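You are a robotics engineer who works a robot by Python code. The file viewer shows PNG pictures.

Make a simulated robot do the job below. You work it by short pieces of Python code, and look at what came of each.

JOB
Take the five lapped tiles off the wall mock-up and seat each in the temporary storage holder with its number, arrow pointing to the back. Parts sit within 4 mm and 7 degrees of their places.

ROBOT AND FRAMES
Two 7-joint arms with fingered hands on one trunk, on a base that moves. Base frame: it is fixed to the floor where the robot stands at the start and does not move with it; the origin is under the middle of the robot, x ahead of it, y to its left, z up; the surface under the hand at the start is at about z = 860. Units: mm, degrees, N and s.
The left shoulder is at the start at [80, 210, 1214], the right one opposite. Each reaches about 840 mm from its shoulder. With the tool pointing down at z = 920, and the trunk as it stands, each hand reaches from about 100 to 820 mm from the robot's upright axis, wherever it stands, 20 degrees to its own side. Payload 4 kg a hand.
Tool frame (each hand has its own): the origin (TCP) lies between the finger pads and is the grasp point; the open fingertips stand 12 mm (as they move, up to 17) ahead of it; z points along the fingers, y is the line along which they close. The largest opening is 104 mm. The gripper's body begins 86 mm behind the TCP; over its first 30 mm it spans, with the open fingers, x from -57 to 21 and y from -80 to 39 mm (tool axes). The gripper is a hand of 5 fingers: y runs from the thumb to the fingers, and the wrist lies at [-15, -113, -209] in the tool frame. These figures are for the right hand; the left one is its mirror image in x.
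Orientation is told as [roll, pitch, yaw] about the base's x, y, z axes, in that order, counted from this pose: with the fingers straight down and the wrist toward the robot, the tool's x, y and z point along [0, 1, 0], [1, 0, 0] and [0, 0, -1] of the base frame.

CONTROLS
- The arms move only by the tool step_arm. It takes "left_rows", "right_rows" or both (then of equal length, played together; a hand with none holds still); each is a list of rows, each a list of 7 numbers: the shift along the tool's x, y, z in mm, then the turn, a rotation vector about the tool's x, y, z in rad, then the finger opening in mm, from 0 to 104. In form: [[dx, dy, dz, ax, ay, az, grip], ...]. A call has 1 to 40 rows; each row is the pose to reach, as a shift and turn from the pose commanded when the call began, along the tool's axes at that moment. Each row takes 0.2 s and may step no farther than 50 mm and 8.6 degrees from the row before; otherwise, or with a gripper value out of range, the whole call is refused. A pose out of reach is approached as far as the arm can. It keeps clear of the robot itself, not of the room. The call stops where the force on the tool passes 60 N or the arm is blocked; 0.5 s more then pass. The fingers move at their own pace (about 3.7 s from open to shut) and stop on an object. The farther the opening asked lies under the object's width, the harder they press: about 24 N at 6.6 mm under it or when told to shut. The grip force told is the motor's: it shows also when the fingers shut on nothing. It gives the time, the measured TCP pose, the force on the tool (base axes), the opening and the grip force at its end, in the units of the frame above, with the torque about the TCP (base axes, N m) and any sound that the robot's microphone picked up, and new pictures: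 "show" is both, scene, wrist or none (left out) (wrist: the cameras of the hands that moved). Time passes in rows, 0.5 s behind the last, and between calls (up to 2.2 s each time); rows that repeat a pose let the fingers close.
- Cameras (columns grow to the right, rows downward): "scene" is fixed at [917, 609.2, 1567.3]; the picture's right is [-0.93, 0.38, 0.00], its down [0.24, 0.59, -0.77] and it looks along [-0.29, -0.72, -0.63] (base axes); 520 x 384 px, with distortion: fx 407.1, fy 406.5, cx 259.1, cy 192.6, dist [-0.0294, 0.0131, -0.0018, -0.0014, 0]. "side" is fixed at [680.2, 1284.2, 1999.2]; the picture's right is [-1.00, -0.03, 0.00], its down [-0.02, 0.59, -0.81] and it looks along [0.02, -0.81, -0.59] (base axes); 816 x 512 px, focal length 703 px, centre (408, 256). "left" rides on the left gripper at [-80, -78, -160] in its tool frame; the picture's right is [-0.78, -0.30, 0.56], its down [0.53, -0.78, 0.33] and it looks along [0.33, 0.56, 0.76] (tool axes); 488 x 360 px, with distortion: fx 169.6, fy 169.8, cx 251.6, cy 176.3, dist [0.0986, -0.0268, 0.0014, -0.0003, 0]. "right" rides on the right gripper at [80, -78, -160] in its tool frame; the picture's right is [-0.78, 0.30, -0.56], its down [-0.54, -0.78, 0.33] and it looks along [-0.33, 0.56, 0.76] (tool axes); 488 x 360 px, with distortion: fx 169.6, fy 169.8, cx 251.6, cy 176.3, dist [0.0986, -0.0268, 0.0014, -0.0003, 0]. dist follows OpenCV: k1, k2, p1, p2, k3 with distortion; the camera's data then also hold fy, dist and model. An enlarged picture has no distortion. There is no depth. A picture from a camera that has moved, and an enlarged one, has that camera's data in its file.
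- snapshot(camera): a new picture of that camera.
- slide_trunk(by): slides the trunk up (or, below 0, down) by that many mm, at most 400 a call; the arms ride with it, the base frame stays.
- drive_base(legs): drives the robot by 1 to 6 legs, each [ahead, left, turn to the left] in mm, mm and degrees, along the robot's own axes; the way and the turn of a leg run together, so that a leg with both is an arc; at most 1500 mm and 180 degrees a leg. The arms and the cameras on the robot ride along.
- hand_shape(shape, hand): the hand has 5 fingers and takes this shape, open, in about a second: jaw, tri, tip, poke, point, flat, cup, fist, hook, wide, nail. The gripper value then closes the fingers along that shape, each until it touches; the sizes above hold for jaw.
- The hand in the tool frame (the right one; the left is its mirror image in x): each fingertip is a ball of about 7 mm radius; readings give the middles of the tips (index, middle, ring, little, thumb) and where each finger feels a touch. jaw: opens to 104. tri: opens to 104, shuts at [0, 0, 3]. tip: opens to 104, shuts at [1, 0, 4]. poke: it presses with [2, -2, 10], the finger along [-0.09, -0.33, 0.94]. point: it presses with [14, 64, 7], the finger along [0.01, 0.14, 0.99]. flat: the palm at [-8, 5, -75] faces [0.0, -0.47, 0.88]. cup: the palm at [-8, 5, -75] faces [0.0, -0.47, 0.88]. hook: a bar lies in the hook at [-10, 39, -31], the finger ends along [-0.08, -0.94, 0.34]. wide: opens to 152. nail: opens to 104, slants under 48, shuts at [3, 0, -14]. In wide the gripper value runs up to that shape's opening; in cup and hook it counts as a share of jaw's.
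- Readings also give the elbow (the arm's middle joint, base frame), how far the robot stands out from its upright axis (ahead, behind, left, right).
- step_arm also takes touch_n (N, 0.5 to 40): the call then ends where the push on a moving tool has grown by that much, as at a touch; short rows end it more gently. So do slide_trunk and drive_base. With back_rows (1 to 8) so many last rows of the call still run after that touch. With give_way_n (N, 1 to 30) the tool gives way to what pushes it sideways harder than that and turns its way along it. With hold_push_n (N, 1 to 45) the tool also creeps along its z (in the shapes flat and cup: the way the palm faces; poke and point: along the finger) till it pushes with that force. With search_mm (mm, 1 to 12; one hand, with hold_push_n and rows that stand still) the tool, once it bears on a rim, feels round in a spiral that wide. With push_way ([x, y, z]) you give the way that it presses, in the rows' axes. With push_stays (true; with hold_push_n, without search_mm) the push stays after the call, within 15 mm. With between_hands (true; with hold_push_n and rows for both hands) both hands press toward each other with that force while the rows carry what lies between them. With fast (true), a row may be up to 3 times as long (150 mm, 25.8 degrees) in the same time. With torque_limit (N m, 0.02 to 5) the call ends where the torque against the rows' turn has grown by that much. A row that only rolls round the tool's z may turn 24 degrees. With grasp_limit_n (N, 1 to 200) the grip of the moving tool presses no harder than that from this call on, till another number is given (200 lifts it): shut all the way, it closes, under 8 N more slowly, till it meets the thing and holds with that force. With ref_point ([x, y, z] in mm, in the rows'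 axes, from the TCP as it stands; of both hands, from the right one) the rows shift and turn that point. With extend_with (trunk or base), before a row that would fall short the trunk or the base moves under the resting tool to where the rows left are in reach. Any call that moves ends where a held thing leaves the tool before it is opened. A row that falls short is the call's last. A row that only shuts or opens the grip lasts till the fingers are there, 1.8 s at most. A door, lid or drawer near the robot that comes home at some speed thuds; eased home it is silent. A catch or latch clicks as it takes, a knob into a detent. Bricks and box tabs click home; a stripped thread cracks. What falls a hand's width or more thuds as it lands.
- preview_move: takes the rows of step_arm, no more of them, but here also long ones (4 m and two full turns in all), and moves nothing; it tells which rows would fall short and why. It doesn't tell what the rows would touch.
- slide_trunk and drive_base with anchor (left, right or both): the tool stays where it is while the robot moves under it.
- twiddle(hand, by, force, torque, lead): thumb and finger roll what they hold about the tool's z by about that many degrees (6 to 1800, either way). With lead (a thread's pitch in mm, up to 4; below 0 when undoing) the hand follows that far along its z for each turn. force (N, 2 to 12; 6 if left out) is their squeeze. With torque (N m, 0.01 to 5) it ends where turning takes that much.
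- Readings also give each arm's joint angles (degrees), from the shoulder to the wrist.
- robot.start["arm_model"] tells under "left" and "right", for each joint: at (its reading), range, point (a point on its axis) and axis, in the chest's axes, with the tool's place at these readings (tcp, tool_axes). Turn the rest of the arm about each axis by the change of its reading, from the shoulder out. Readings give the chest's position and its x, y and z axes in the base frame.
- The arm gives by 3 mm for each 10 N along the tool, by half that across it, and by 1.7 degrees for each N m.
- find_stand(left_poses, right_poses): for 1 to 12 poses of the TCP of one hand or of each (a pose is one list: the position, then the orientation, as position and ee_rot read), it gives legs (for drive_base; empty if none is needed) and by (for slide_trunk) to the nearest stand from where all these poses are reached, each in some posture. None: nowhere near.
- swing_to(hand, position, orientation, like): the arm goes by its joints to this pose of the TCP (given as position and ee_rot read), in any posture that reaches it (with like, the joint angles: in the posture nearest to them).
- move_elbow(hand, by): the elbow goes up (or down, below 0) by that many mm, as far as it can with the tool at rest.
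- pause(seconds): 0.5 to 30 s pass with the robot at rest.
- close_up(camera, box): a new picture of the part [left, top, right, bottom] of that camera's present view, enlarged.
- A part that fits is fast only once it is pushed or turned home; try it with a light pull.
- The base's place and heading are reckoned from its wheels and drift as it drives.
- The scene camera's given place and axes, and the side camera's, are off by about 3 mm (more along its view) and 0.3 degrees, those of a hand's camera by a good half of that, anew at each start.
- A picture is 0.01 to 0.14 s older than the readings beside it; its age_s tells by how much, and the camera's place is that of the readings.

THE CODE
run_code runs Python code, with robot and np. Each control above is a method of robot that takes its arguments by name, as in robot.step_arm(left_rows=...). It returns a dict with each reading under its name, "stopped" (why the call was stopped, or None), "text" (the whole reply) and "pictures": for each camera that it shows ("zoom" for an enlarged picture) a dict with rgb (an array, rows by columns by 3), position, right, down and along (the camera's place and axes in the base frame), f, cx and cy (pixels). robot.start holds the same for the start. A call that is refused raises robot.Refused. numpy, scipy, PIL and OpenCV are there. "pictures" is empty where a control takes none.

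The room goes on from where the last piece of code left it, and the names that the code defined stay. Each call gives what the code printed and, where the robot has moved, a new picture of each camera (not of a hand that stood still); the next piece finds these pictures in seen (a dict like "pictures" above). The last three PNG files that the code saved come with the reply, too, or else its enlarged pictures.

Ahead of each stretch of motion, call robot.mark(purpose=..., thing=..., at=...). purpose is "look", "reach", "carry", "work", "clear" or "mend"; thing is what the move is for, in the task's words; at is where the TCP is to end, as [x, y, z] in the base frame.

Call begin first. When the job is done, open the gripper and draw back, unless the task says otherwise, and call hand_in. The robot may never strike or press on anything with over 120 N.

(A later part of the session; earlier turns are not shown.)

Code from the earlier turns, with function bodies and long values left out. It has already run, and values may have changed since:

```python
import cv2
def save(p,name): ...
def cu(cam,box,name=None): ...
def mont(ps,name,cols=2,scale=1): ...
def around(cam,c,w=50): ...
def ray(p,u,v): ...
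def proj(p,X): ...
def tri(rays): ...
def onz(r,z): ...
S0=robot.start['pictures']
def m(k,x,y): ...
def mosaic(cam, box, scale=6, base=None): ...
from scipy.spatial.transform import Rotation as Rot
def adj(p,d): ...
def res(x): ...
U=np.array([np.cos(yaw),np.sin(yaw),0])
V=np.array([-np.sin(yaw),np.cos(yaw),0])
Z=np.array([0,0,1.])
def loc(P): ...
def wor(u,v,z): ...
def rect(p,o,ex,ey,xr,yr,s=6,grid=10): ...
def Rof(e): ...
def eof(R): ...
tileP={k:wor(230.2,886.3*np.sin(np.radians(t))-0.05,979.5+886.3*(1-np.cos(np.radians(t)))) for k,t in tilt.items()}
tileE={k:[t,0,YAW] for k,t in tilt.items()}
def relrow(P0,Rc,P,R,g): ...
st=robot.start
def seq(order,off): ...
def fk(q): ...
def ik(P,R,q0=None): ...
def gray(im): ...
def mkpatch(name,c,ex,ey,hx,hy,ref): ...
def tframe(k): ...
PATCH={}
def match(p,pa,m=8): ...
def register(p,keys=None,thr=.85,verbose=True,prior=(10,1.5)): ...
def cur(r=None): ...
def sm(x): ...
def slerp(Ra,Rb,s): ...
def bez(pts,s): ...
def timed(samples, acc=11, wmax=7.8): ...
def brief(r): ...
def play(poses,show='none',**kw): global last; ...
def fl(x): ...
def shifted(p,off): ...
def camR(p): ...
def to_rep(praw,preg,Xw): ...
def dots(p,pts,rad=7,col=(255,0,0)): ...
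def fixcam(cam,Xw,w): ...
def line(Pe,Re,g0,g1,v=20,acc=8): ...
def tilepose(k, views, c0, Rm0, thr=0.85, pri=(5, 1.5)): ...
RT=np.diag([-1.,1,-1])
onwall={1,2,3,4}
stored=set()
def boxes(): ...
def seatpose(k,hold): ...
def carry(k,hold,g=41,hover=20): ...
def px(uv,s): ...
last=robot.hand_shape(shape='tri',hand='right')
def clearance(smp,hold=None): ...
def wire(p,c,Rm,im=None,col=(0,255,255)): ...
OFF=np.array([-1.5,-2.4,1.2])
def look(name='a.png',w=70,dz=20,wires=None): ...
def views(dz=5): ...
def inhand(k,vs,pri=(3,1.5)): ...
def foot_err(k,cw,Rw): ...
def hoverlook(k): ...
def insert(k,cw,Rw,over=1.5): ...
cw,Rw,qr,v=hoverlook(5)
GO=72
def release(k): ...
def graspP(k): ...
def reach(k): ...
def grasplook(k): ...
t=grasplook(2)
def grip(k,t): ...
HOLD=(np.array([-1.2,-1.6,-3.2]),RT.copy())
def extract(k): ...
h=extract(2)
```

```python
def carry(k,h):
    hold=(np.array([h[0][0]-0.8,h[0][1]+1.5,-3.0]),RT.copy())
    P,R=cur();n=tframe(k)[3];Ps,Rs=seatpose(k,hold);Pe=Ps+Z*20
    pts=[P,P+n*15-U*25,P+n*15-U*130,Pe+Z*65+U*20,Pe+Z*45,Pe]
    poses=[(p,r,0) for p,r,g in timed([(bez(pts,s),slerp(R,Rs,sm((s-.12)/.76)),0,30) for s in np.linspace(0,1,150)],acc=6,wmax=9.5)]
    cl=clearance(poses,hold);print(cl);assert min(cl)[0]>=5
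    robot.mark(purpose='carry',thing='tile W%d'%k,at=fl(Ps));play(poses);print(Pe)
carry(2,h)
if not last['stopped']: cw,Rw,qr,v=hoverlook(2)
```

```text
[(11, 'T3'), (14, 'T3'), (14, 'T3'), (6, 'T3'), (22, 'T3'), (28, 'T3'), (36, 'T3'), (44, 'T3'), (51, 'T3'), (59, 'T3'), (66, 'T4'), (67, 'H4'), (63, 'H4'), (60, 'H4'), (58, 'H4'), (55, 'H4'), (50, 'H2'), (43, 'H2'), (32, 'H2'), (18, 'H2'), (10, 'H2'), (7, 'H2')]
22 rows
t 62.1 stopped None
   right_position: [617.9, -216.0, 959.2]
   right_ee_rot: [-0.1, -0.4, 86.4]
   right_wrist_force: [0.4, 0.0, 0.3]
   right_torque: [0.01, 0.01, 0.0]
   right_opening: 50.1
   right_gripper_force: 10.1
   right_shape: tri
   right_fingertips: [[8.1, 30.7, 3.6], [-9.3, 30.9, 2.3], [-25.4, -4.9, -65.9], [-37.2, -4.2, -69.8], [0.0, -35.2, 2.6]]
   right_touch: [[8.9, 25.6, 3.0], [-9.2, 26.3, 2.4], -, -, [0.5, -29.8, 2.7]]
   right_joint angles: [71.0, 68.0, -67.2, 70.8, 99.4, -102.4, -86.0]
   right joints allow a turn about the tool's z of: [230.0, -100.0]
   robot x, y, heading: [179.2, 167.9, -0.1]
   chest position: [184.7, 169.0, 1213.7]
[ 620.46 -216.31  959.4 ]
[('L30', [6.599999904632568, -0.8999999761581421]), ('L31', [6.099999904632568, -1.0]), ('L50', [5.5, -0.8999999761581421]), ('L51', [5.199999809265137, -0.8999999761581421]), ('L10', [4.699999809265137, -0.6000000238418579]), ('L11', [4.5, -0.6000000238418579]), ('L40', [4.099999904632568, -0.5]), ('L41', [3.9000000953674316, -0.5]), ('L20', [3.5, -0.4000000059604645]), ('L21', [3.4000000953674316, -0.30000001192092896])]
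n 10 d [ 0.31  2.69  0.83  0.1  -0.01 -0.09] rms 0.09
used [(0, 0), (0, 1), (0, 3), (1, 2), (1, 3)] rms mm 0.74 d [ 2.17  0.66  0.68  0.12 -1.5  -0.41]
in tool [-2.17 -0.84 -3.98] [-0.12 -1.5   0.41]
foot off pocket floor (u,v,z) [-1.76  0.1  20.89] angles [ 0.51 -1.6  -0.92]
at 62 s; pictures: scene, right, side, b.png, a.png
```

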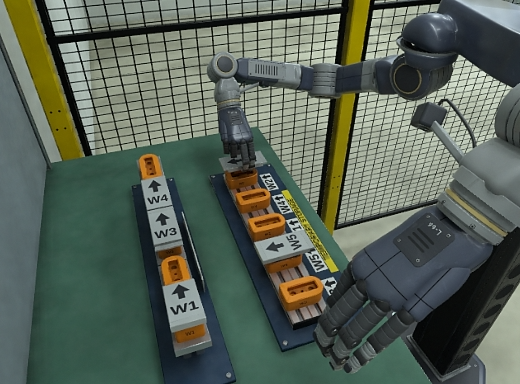

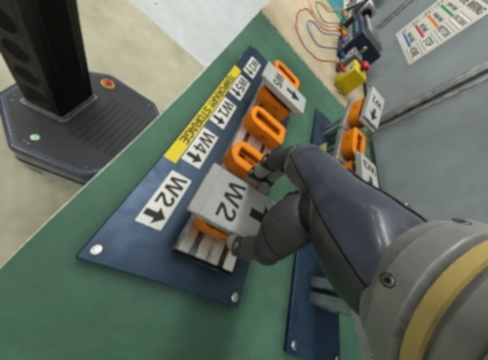

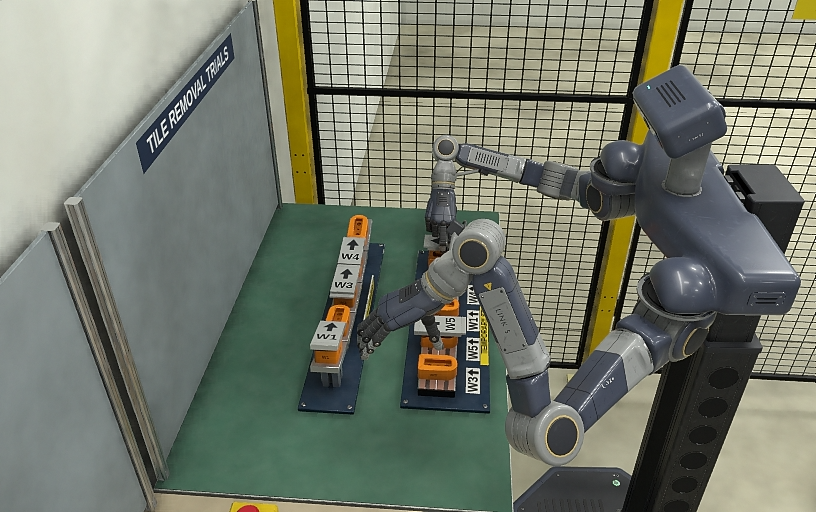

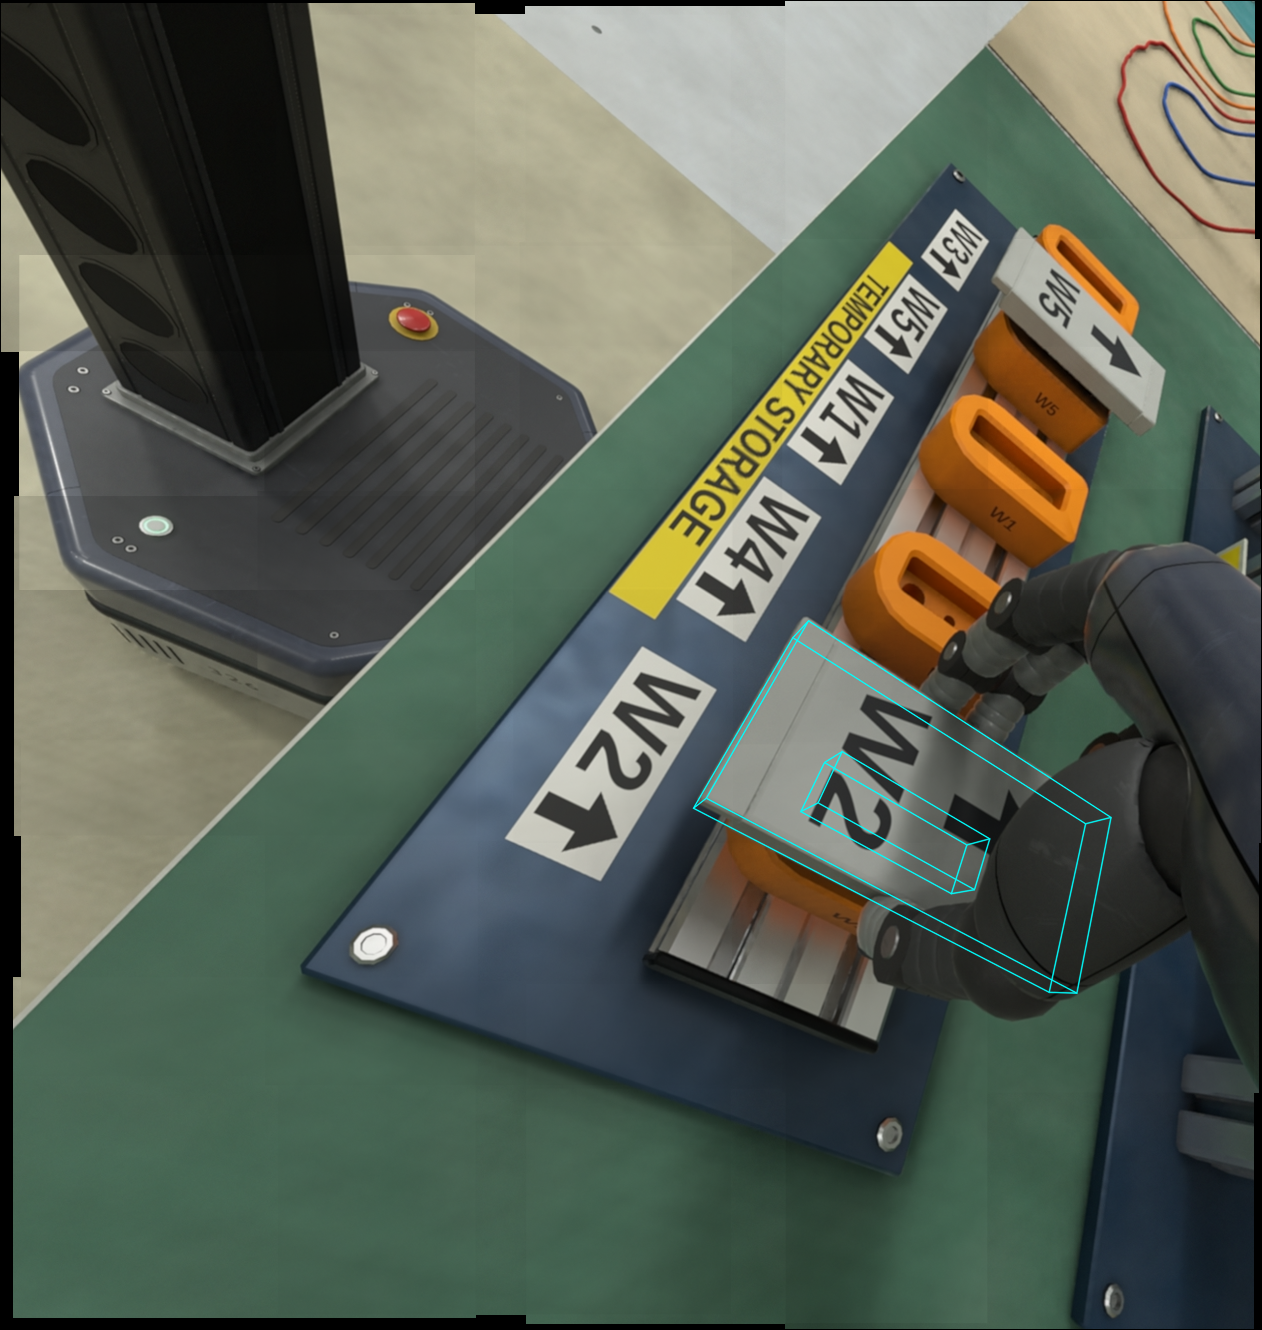

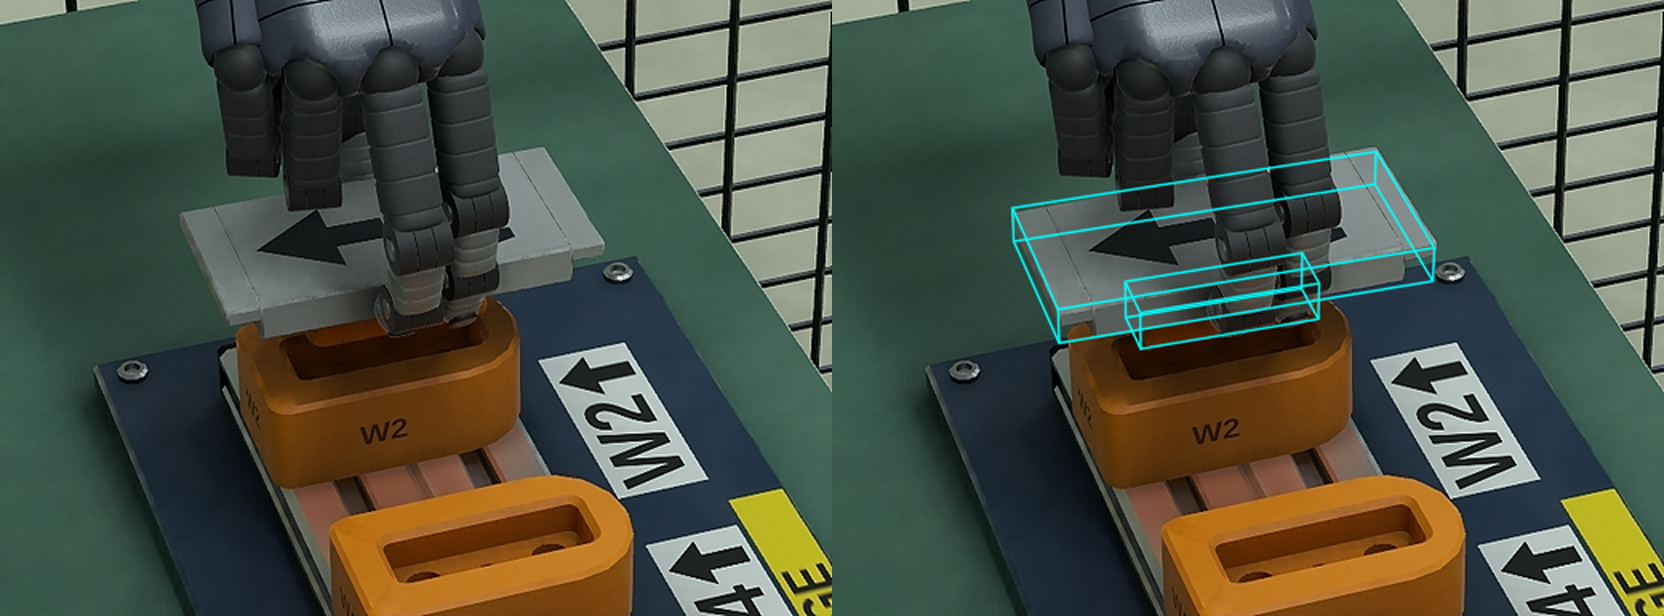

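```python
_match=match
def match(p,pa,m=8):
    if p.get('only_head') and not (pa['hx']==13 and pa['hy']==15): return None,0,None
    return _match(p,pa,m)
def hoverlook(k):
    P,R=cur();Mh=mosaic('right',[20,30,330,350],4);q=shifted(Mh,OFF)
    keys=[x for x in PATCH if x[0]=='L' or int(x[1]) in onwall]
    d,ob=register(q,keys,prior=(3,.3),verbose=False);qr=adj(q,d);print('reg',len(ob),d)
    v=fixcam('scene',P-OFF-Z*25,95);v['only_head']=True
    h,cw,Rw=inhand(k,[qr,v],pri=(1,.5));foot_err(k,cw,Rw)
    mont([cv2.resize(wire(qr,cw,Rw),None,fx=.6,fy=.6,interpolation=cv2.INTER_AREA),cv2.resize(wire(v,cw,Rw),None,fx=1.6,fy=1.6,interpolation=cv2.INTER_CUBIC)],'a.png',2)
    return cw,Rw,qr,v
v['only_head']=True;h,cw,Rw=inhand(2,[qr,v],pri=(1,.5));e,ang=foot_err(2,cw,Rw)
assert abs(e[0]+2.3)<1.2 and abs(e[1])<1.5
insert(2,cw,Rw);cw,Rw,qr,v=hoverlook(2)
```

```text
used [(0, 0), (0, 1), (0, 3), (1, 2)] rms mm 0.15 d [ 1.97  0.63  0.77  0.08 -1.16 -0.34]
in tool [-1.97 -0.87 -4.07] [-0.08 -1.16  0.34]
foot off pocket floor (u,v,z) [-2.15  0.05 20.97] angles [ 0.48 -1.26 -0.86]
foot off pocket floor (u,v,z) [-2.15  0.05 20.97] angles [ 0.48 -1.26 -0.86]
8 rows
t 64.8 stopped stopped in row 8 (right hand): the force on the tool changed by as much as was asked; the commanded pose now lies on the row's line, as far along as the tool got
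   right_position: [621.0, -215.0, 939.1]
   right_ee_rot: [0.1, -0.4, 87.4]
   right_wrist_force: [-0.2, -0.6, 1.7]
   right_torque: [-0.03, 0.0, 0.01]
   right_opening: 49.9
   right_gripper_force: 9.9
   right_shape: tri
   right_fingertips: [[8.1, 30.7, 3.6], [-9.2, 30.6, 3.7], [-25.4, -4.9, -65.9], [-37.2, -4.2, -69.8], [1.7, -36.1, 3.7]]
   right_touch: [[9.5, 26.0, 4.1], [-9.1, 26.3, 4.3], -, -, [1.3, -30.2, 3.2]]
   right_joint angles: [70.4, 66.3, -68.0, 69.1, 97.6, -101.6, -88.6]
   right joints allow a turn about the tool's z of: [160.0, -90.0]
   robot x, y, heading: [179.2, 167.9, -0.1]
   chest position: [184.5, 169.2, 1213.7]
   stopped in row 8 (right hand): the force on the tool changed by as much as was asked; the commanded pose now lies on the row's line, as far along as the tool got
went down 20.100000000000023 of 20.974393854682262 moved [  3.04   1.17 -20.1 ]
reg 10 [-0.37  2.21  0.    0.12  0.01 -0.14]
used [(0, 0), (0, 1), (0, 3), (1, 2)] rms mm 0.1 d [ 1.01 -0.3   1.4   0.09 -0.73 -1.08]
in tool [-1.01 -1.8  -4.7 ] [-0.09 -0.73  1.08]
foot off pocket floor (u,v,z) [-0.39  0.33  1.48] angles [ 0.5  -0.62 -0.59]
at 65 s; pictures: scene, right, side, a.png
```

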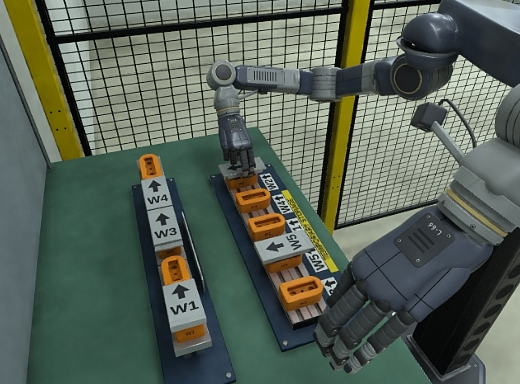

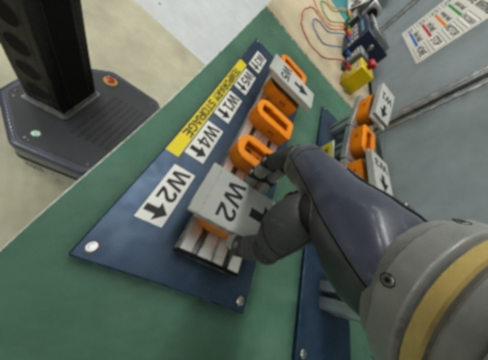

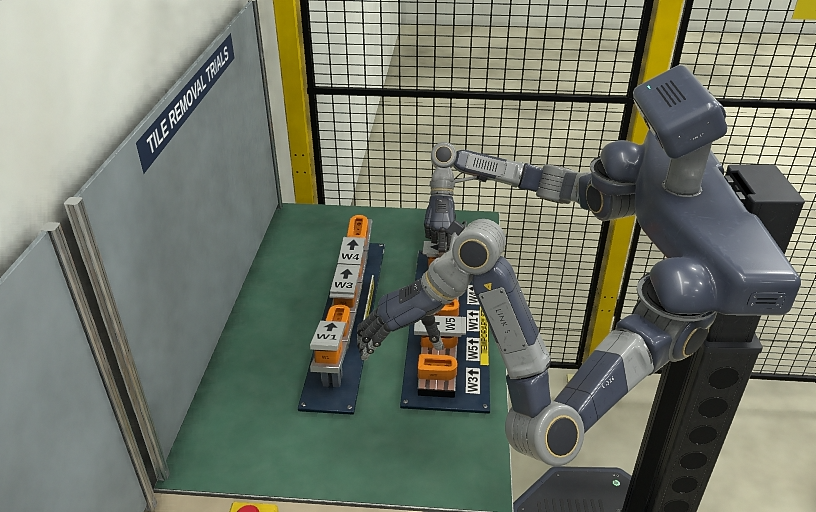

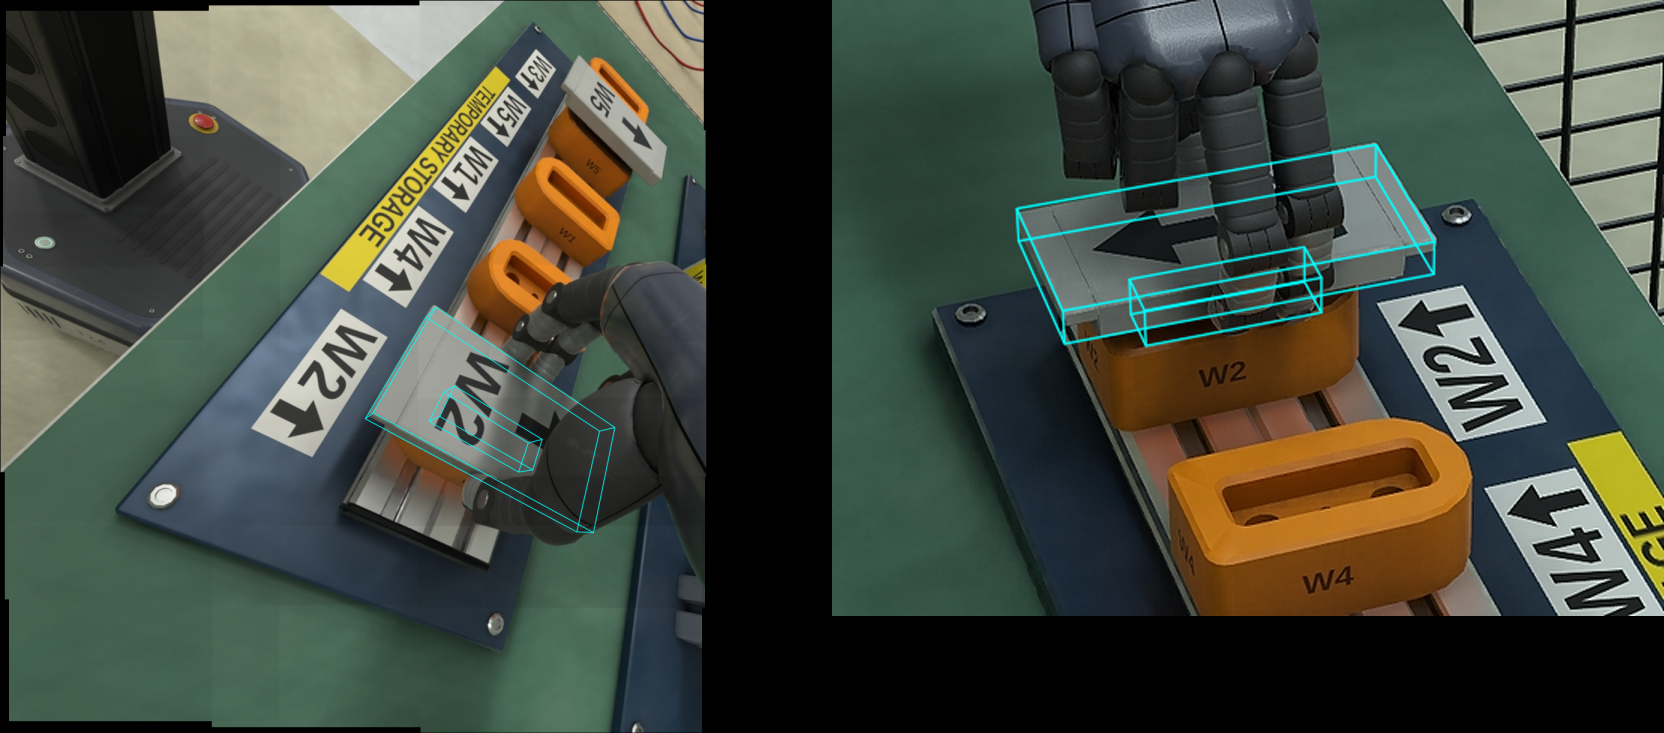

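```python
def graspP(k):
    c,a,b,n=tframe(k);return c+np.array([-2.1,-2.4,1.5])-3.3*n+2.7*b
release(2);reach(3);t=grasplook(3)
```

```text
5 rows
t 67.0 stopped None
   right_position: [621.8, -214.2, 964.1]
   right_ee_rot: [0.1, -0.4, 87.4]
   right_wrist_force: [0.0, 0.4, 0.6]
   right_torque: [0.02, 0.0, 0.01]
   right_opening: 72.4
   right_gripper_force: 0.1
   right_shape: tri
   right_fingertips: [[9.4, 43.3, 3.9], [-9.2, 43.2, 4.1], [-25.2, -6.8, -55.0], [-35.9, -8.0, -62.0], [-0.1, -43.6, 2.9]]
   right_joint angles: [69.9, 68.4, -65.8, 70.2, 99.2, -103.7, -85.8]
   right joints allow a turn about the tool's z of: [230.0, -90.0]
   robot x, y, heading: [179.2, 167.9, -0.1]
   chest position: [184.6, 169.0, 1213.8]
[(17, 'S2'), (24, 'S2'), (33, 'S2'), (40, 'S2'), (48, 'S2'), (54, 'S2'), (63, 'S2'), (76, 'S2'), (68, 'T3'), (54, 'T3'), (42, 'T3'), (35, 'T3'), (33, 'T3'), (31, 'T3'), (26, 'T3'), (18, 'T3'), (8, 'T3'), (5, 'T3'), (5, 'T3')]
19 rows
t 71.4 stopped None
   right_position: [865.5, -29.4, 975.6]
   right_ee_rot: [-0.1, -0.2, -2.7]
   right_wrist_force: [-0.1, -1.0, -0.1]
   right_torque: [-0.06, 0.0, 0.02]
   right_opening: 72.4
   right_gripper_force: 0.0
   right_shape: tri
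   right_fingertips: [[9.4, 43.3, 3.9], [-9.2, 43.2, 4.1], [-25.2, -6.8, -55.0], [-35.9, -8.0, -62.0], [-0.1, -43.6, 2.9]]
   right_joint angles: [30.6, 76.6, -74.0, 64.6, 49.5, -67.2, 36.3]
   right joints allow a turn about the tool's z of: [80.0, -80.0]
   robot x, y, heading: [179.2, 167.9, -0.1]
   chest position: [184.0, 168.7, 1213.2]
[('T3b', [0.20000000298023224, -2.700000047683716])]
n 1 d [ 2.24  0.34  0.7   0.   -0.03  0.01] rms 0.04
tile in tool (hand cam) [-1.04 -4.44 -4.38] by poses [-0.57 -2.15 -5.11]
at 71 s; pictures: scene, right, side, a.png
```

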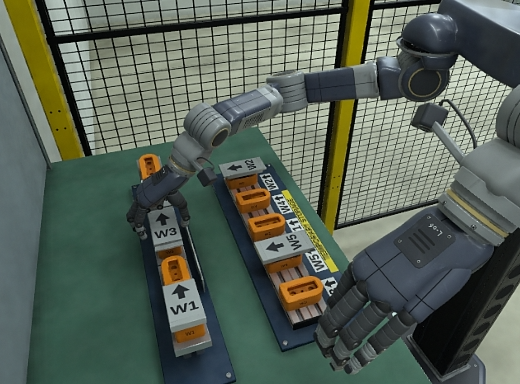

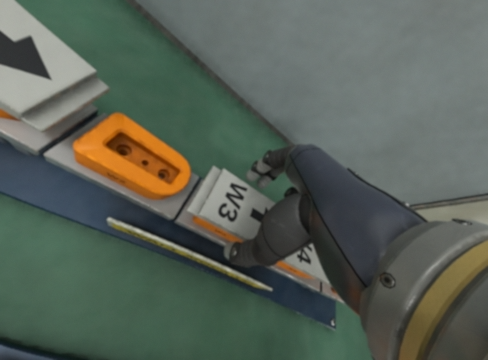

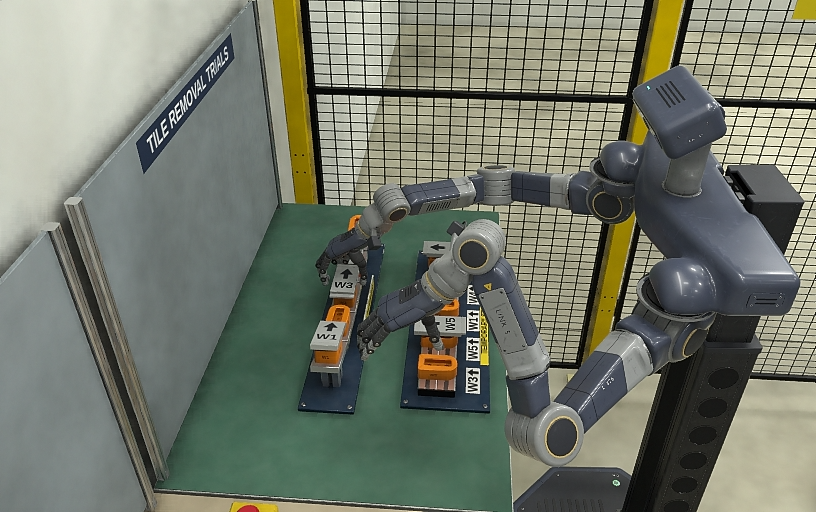

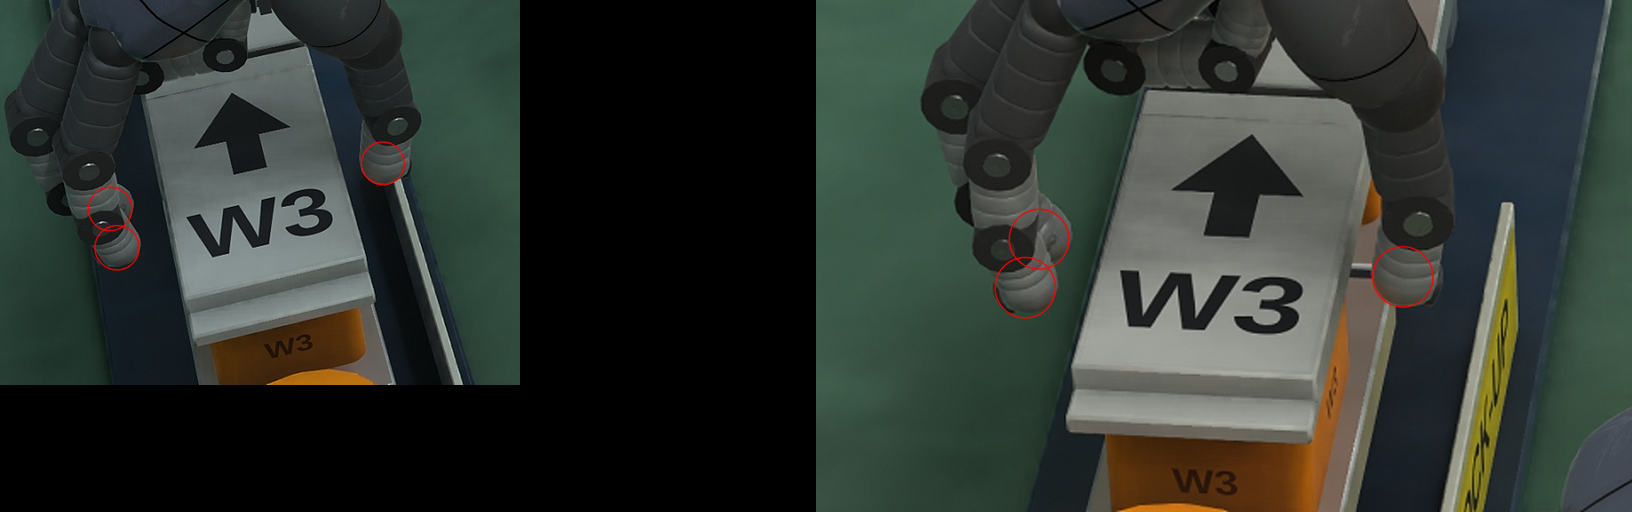

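```python
r=robot.snapshot(camera='right');print(r.keys(),r.get('right_position'),r.get('right_ee_rot'))
p=r['pictures']['right'];P,R=cur();print(R.T@(p['position']-P))
Rs0=Rof(st['right_ee_rot']);CT=Rs0.T@(S0['right']['position']-np.array(st['right_position']));CR=Rs0.T@camR(S0['right']);print(CT)
Rn=camR(p)@CR.T;print(p['position']-Rn@CT,eof(Rn))
c,a,b,n=tframe(3);vv=views();cw,Rw=tilepose(3,vv[1:],c,np.c_[a,b,n],pri=(.3,.2))
```

```text
dict_keys(['stopped', 'text', 'taken', 'pictures']) None None
[  81.85  -79.09 -163.02]
[  80.11  -77.58 -160.36]
[863.63 -27.61 978.05] [-0.01 -0.15 -2.92]
used [(0, 0), (0, 1), (0, 2), (0, 3), (1, 0), (1, 1), (1, 2), (1, 3)] rms mm 0.11 d [ 1.19 -0.2  -1.09  0.   -0.05 -0.02]
at 71 s; pictures: 367_zoom.png, 368_zoom.png, 369_zoom.png
```

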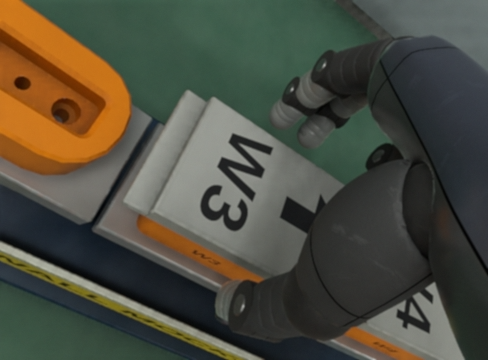

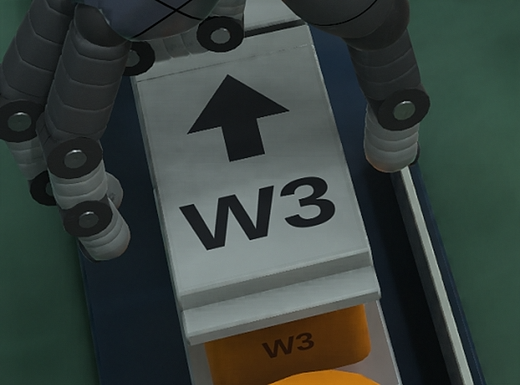

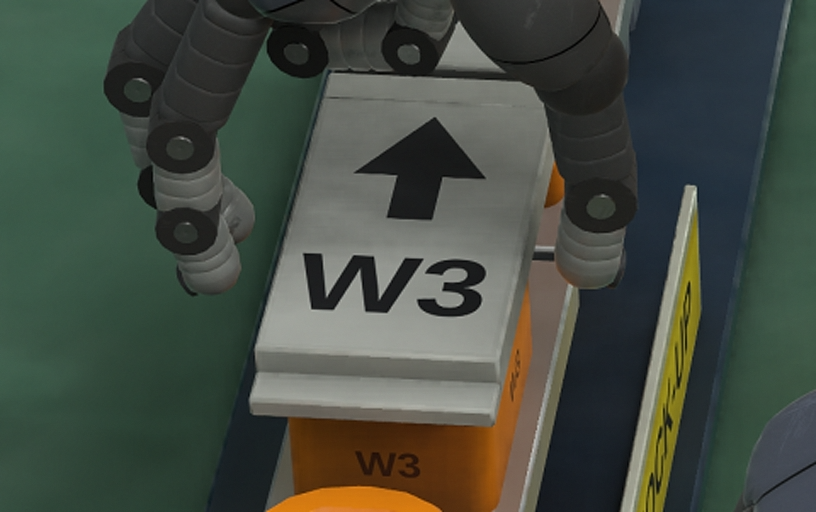

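```python
def settle():
    # mean of the call's reading and the pose given with a fresh picture
    p=robot.snapshot(camera='right')['pictures']['right'];Rn=camR(p)@CR.T;Pn=p['position']-Rn@CT
    P,R=cur();print('reading',P,'with picture',Pn)
    last['right_position']=fl(.35*P+.65*Pn);last['right_ee_rot']=fl(eof(slerp(R,Rn,.65)))
def grip(k,d):
    P,R=cur();assert np.abs(d).max()<4
    Pg=P+R@np.array(d);robot.mark(purpose='reach',thing='tile W%d'%k,at=fl(Pg))
    play(([(Pg,R,GO-4)] if np.abs(d).max()>0 else [])+[(Pg,R,0)],grasp_limit_n=10)
    assert 46<last['right_opening']<56 and last['right_gripper_force']>6
grip(3,np.zeros(3));h=extract(3);settle()
```

```text
1 rows
t 73.1 stopped None
   right_position: [865.6, -29.4, 975.7]
   right_ee_rot: [-0.1, -0.2, -2.6]
   right_wrist_force: [-0.1, -0.6, -0.3]
   right_mean force: [0.02, -0.04, 0.0]
   right_torque: [-0.01, 0.0, 0.03]
   right_opening: 50.3
   right_gripper_force: 9.8
   right_shape: tri
   right_fingertips: [[8.5, 30.9, 4.1], [-8.5, 31.1, 3.9], [-24.9, -7.3, -60.6], [-35.7, -6.8, -67.7], [0.4, -35.6, 3.2]]
   right_touch: [[9.5, 26.5, 3.8], [-8.8, 26.4, 4.1], -, -, [0.0, -30.6, 4.0]]
   right_joint angles: [30.6, 76.6, -74.0, 64.6, 49.5, -67.2, 36.3]
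   right joints allow a turn about the tool's z of: [80.0, -80.0]
   robot x, y, heading: [179.2, 167.9, -0.1]
   chest position: [184.1, 168.7, 1213.2]
7 rows
t 75.4 stopped None
   right_position: [864.6, -29.3, 1001.7]
   right_ee_rot: [-0.2, -0.2, -2.6]
   right_wrist_force: [0.1, 0.0, -1.1]
   right_torque: [0.03, 0.01, 0.0]
   right_opening: 50.0
   right_gripper_force: 9.9
   right_shape: tri
   right_fingertips: [[8.4, 31.0, 4.6], [-8.5, 31.1, 3.9], [-25.2, -4.0, -66.1], [-37.1, -6.1, -71.2], [0.4, -35.6, 3.2]]
   right_touch: [[8.9, 25.2, 4.0], [-8.5, 26.1, 3.6], -, -, [0.0, -30.4, 3.3]]
   right_joint angles: [30.5, 78.8, -72.1, 65.1, 50.8, -70.0, 35.5]
   right joints allow a turn about the tool's z of: [80.0, -80.0]
   robot x, y, heading: [179.2, 167.9, -0.1]
   chest position: [184.2, 168.7, 1213.2]
used [(0, 0), (0, 1), (0, 3), (1, 0), (1, 1), (1, 2), (1, 3), (2, 0), (2, 1), (2, 2), (2, 3)] rms mm 0.5 d [ 4.42 -0.53 -2.67 -0.19 -0.41 -0.27]
in tool [-4.42 -2.03 -0.63] [ 0.19 -0.41  0.27]
reading [ 864.6  -29.3 1001.7] with picture [ 863.22  -29.57 1003.24]
at 75 s; pictures: scene, right, side, a.png
```

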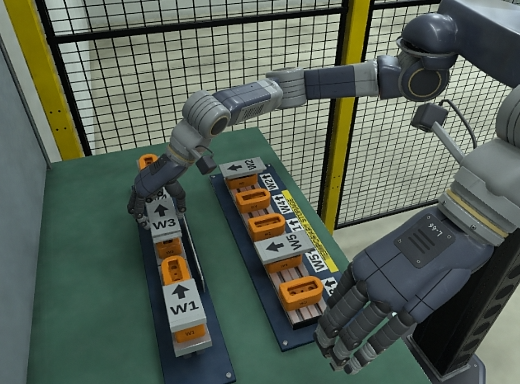

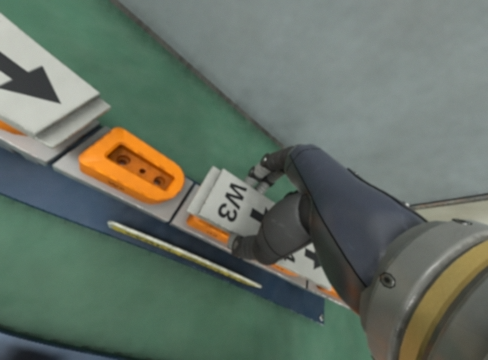

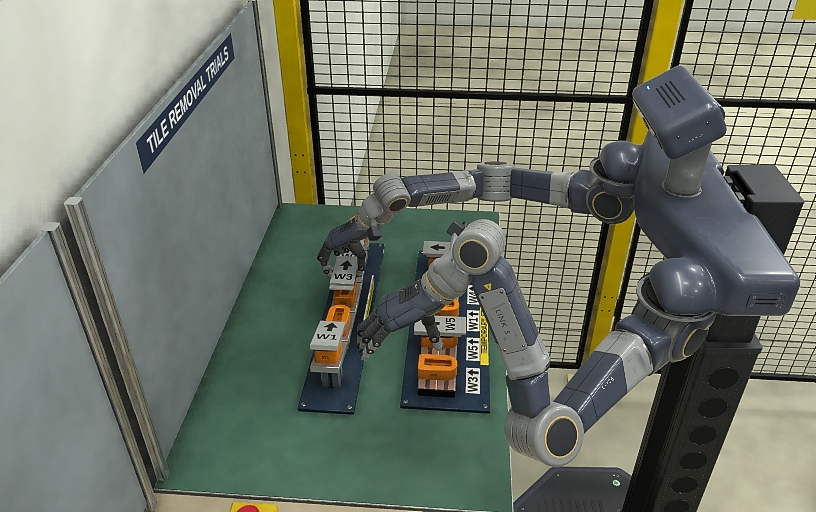

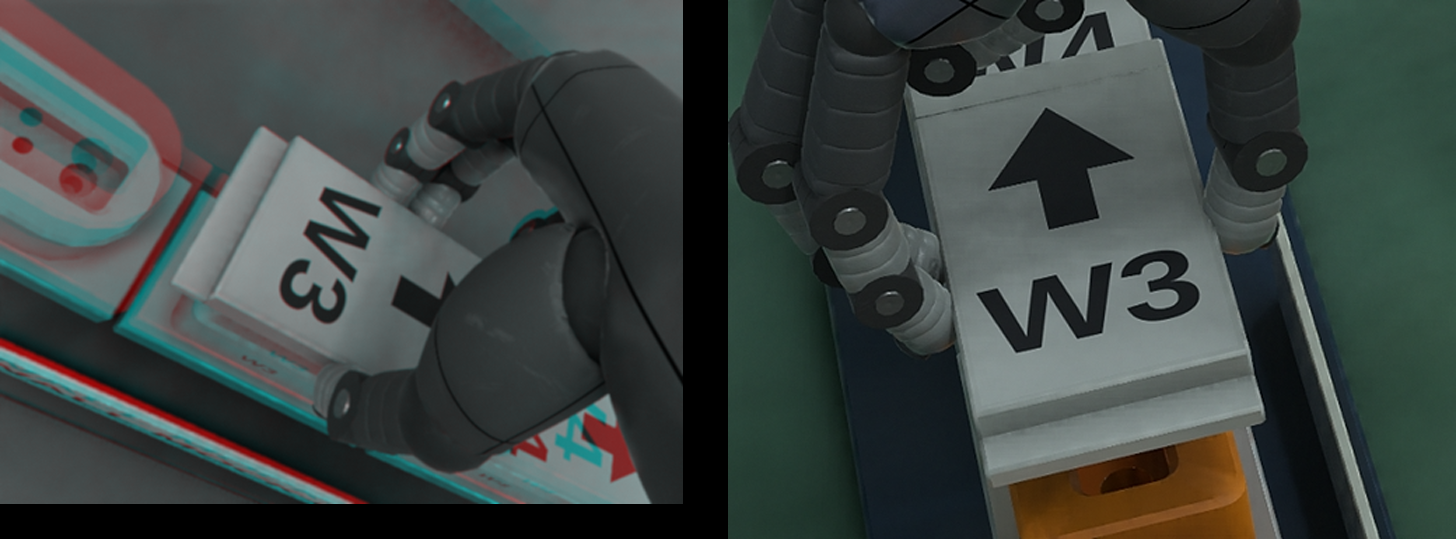

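```python
h=(np.array([-1.5,-2.2,-3]),RT)
carry(3,h)
if not last['stopped']: settle();cw,Rw,qr,v=hoverlook(3)
```

```text
[(13, 'WH3'), (16, 'T4'), (19, 'WH3'), (23, 'T4'), (29, 'T4'), (43, 'T4'), (49, 'sign'), (56, 'S5'), (48, 'S5'), (43, 'S5'), (42, 'S5'), (41, 'S5'), (40, 'S5'), (38, 'S5'), (36, 'S5'), (38, 'S5'), (44, 'S5'), (43, 'H3'), (31, 'H3'), (18, 'H3'), (10, 'H3'), (7, 'H3')]
22 rows
t 80.2 stopped None
   right_position: [641.8, 183.8, 958.6]
   right_ee_rot: [0.0, 0.1, 86.5]
   right_wrist_force: [0.0, 0.3, -0.3]
   right_torque: [0.02, 0.02, 0.0]
   right_opening: 50.0
   right_gripper_force: 9.7
   right_shape: tri
   right_fingertips: [[8.4, 31.0, 4.6], [-8.5, 31.1, 3.9], [-25.2, -4.0, -66.1], [-37.1, -6.1, -71.2], [0.4, -35.6, 3.2]]
   right_touch: [[9.2, 25.2, 4.3], [-8.4, 26.5, 3.5], -, -, [0.3, -29.8, 3.3]]
   right_joint angles: [26.6, 67.8, -75.4, 88.0, 85.5, -70.8, -31.7]
   right joints allow a turn about the tool's z of: [190.0, -140.0]
   robot x, y, heading: [179.2, 167.9, -0.1]
   chest position: [183.8, 169.1, 1213.6]
[641.98 183.28 959.4 ]
reading [641.8 183.8 958.6] with picture [640.85 182.85 959.37]
reg 4 [ 1.78  2.79 -0.93  0.09 -0.07  0.03]
used [(0, 0), (0, 1), (0, 3)] rms mm 0.04 d [ 3.21  0.55  0.25 -0.07 -0.16 -0.28]
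in tool [-3.21 -0.95 -3.55] [ 0.07 -0.16  0.28]
foot off pocket floor (u,v,z) [ 0.1  -0.47 20.34] angles [-0.09  0.03 -0.83]
at 80 s; pictures: scene, right, side, a.png
```

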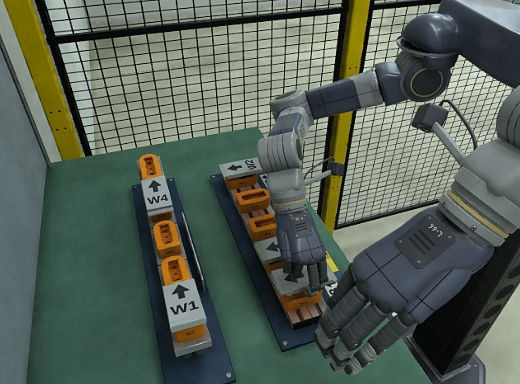

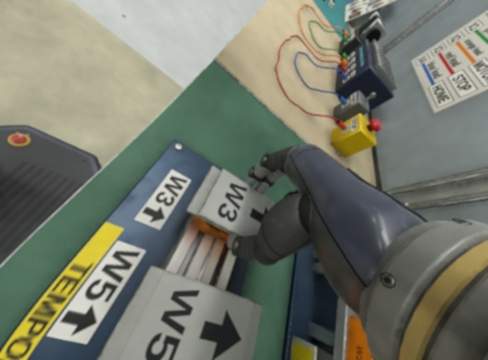

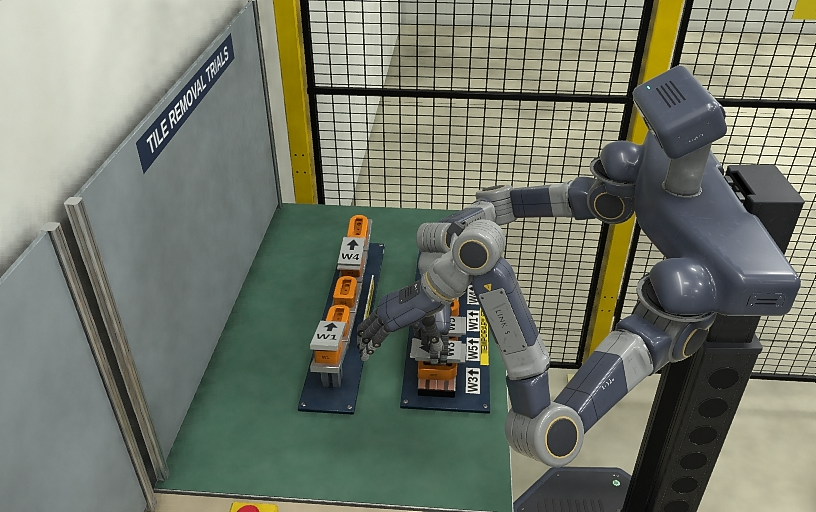

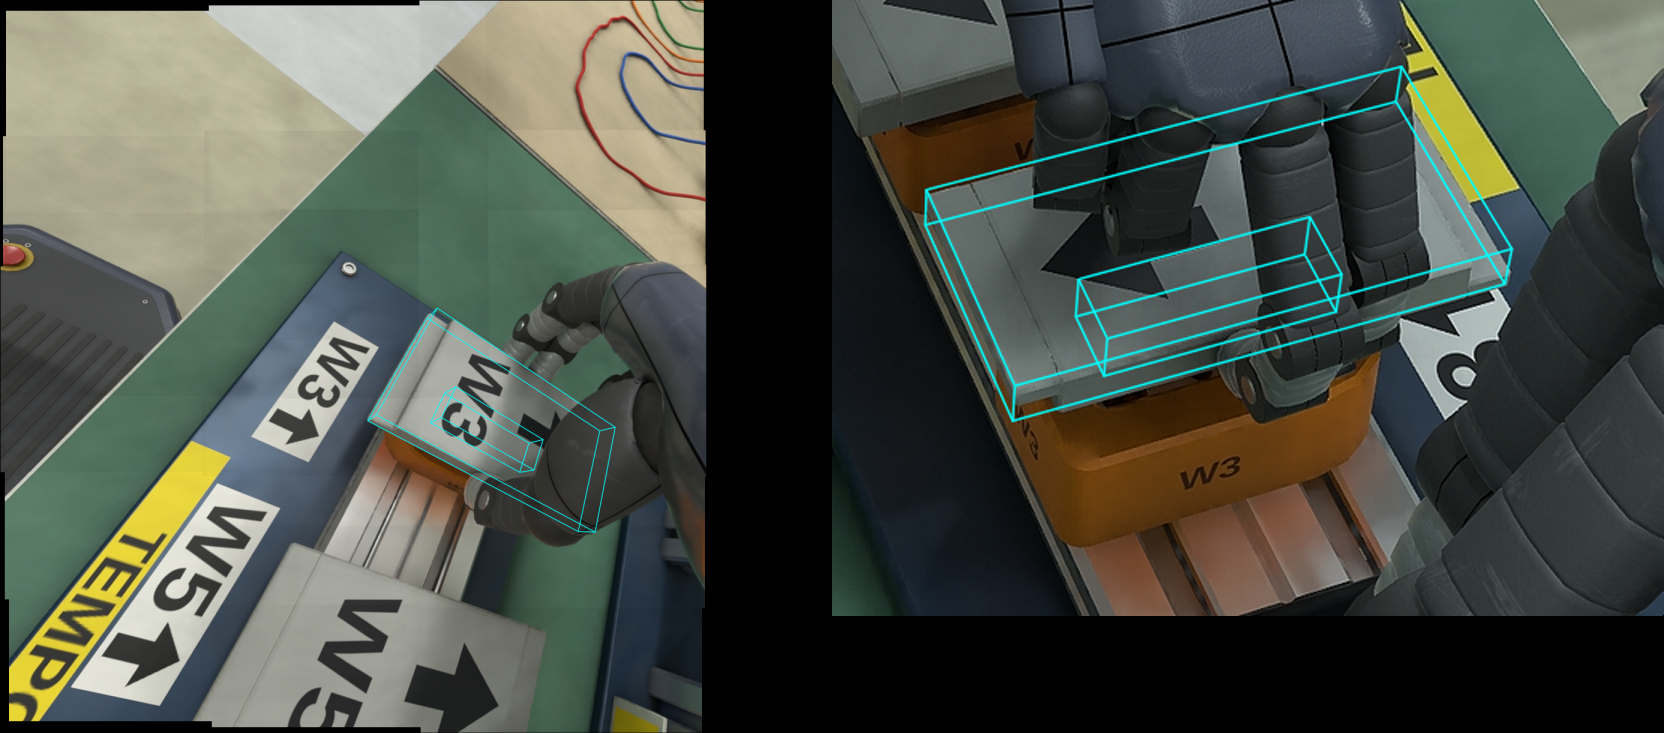

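```python
insert(3,cw,Rw,over=1.2);settle();cw,Rw,qr,v=hoverlook(3)
```

```text
foot off pocket floor (u,v,z) [ 0.1  -0.47 20.34] angles [-0.09  0.03 -0.83]
8 rows
t 82.4 stopped stopped in row 8 (right hand): the force on the tool changed by as much as was asked; the commanded pose now lies on the row's line, as far along as the tool got
   right_position: [642.8, 185.1, 940.0]
   right_ee_rot: [0.1, 0.2, 87.5]
   right_wrist_force: [-0.3, -0.2, 0.2]
   right_torque: [0.02, 0.01, 0.01]
   right_opening: 50.0
   right_gripper_force: 10.0
   right_shape: tri
   right_fingertips: [[8.4, 31.0, 4.6], [-9.4, 31.5, 2.6], [-25.2, -4.0, -66.1], [-37.1, -6.1, -71.2], [0.5, -36.8, 2.4]]
   right_touch: [[8.9, 26.0, 4.3], [-9.4, 26.1, 3.7], -, -, [0.6, -29.9, 2.4]]
   right_joint angles: [26.7, 66.2, -77.0, 86.7, 85.2, -69.4, -34.4]
   right joints allow a turn about the tool's z of: [190.0, -140.0]
   robot x, y, heading: [179.2, 167.9, -0.1]
   chest position: [183.8, 169.0, 1213.5]
   stopped in row 8 (right hand): the force on the tool changed by as much as was asked; the commanded pose now lies on the row's line, as far along as the tool got
went down 19.101405588450007 of 20.33675041119318 moved [  1.51   2.   -19.1 ]
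reading [642.8 185.1 940. ] with picture [641.53 183.5  940.55]
reg 4 [ 1.43  2.42 -0.59  0.1  -0.05 -0.02]
used [(0, 0), (0, 1), (0, 3)] rms mm 0.23 d [ 2.54 -1.29  1.99 -0.14 -0.48 -0.79]
in tool [-2.54 -2.79 -5.29] [ 0.14 -0.48  0.79]
foot off pocket floor (u,v,z) [ 0.37 -1.45  3.35] angles [-0.31 -0.23 -0.28]
at 82 s; pictures: scene, right, side, a.png
```

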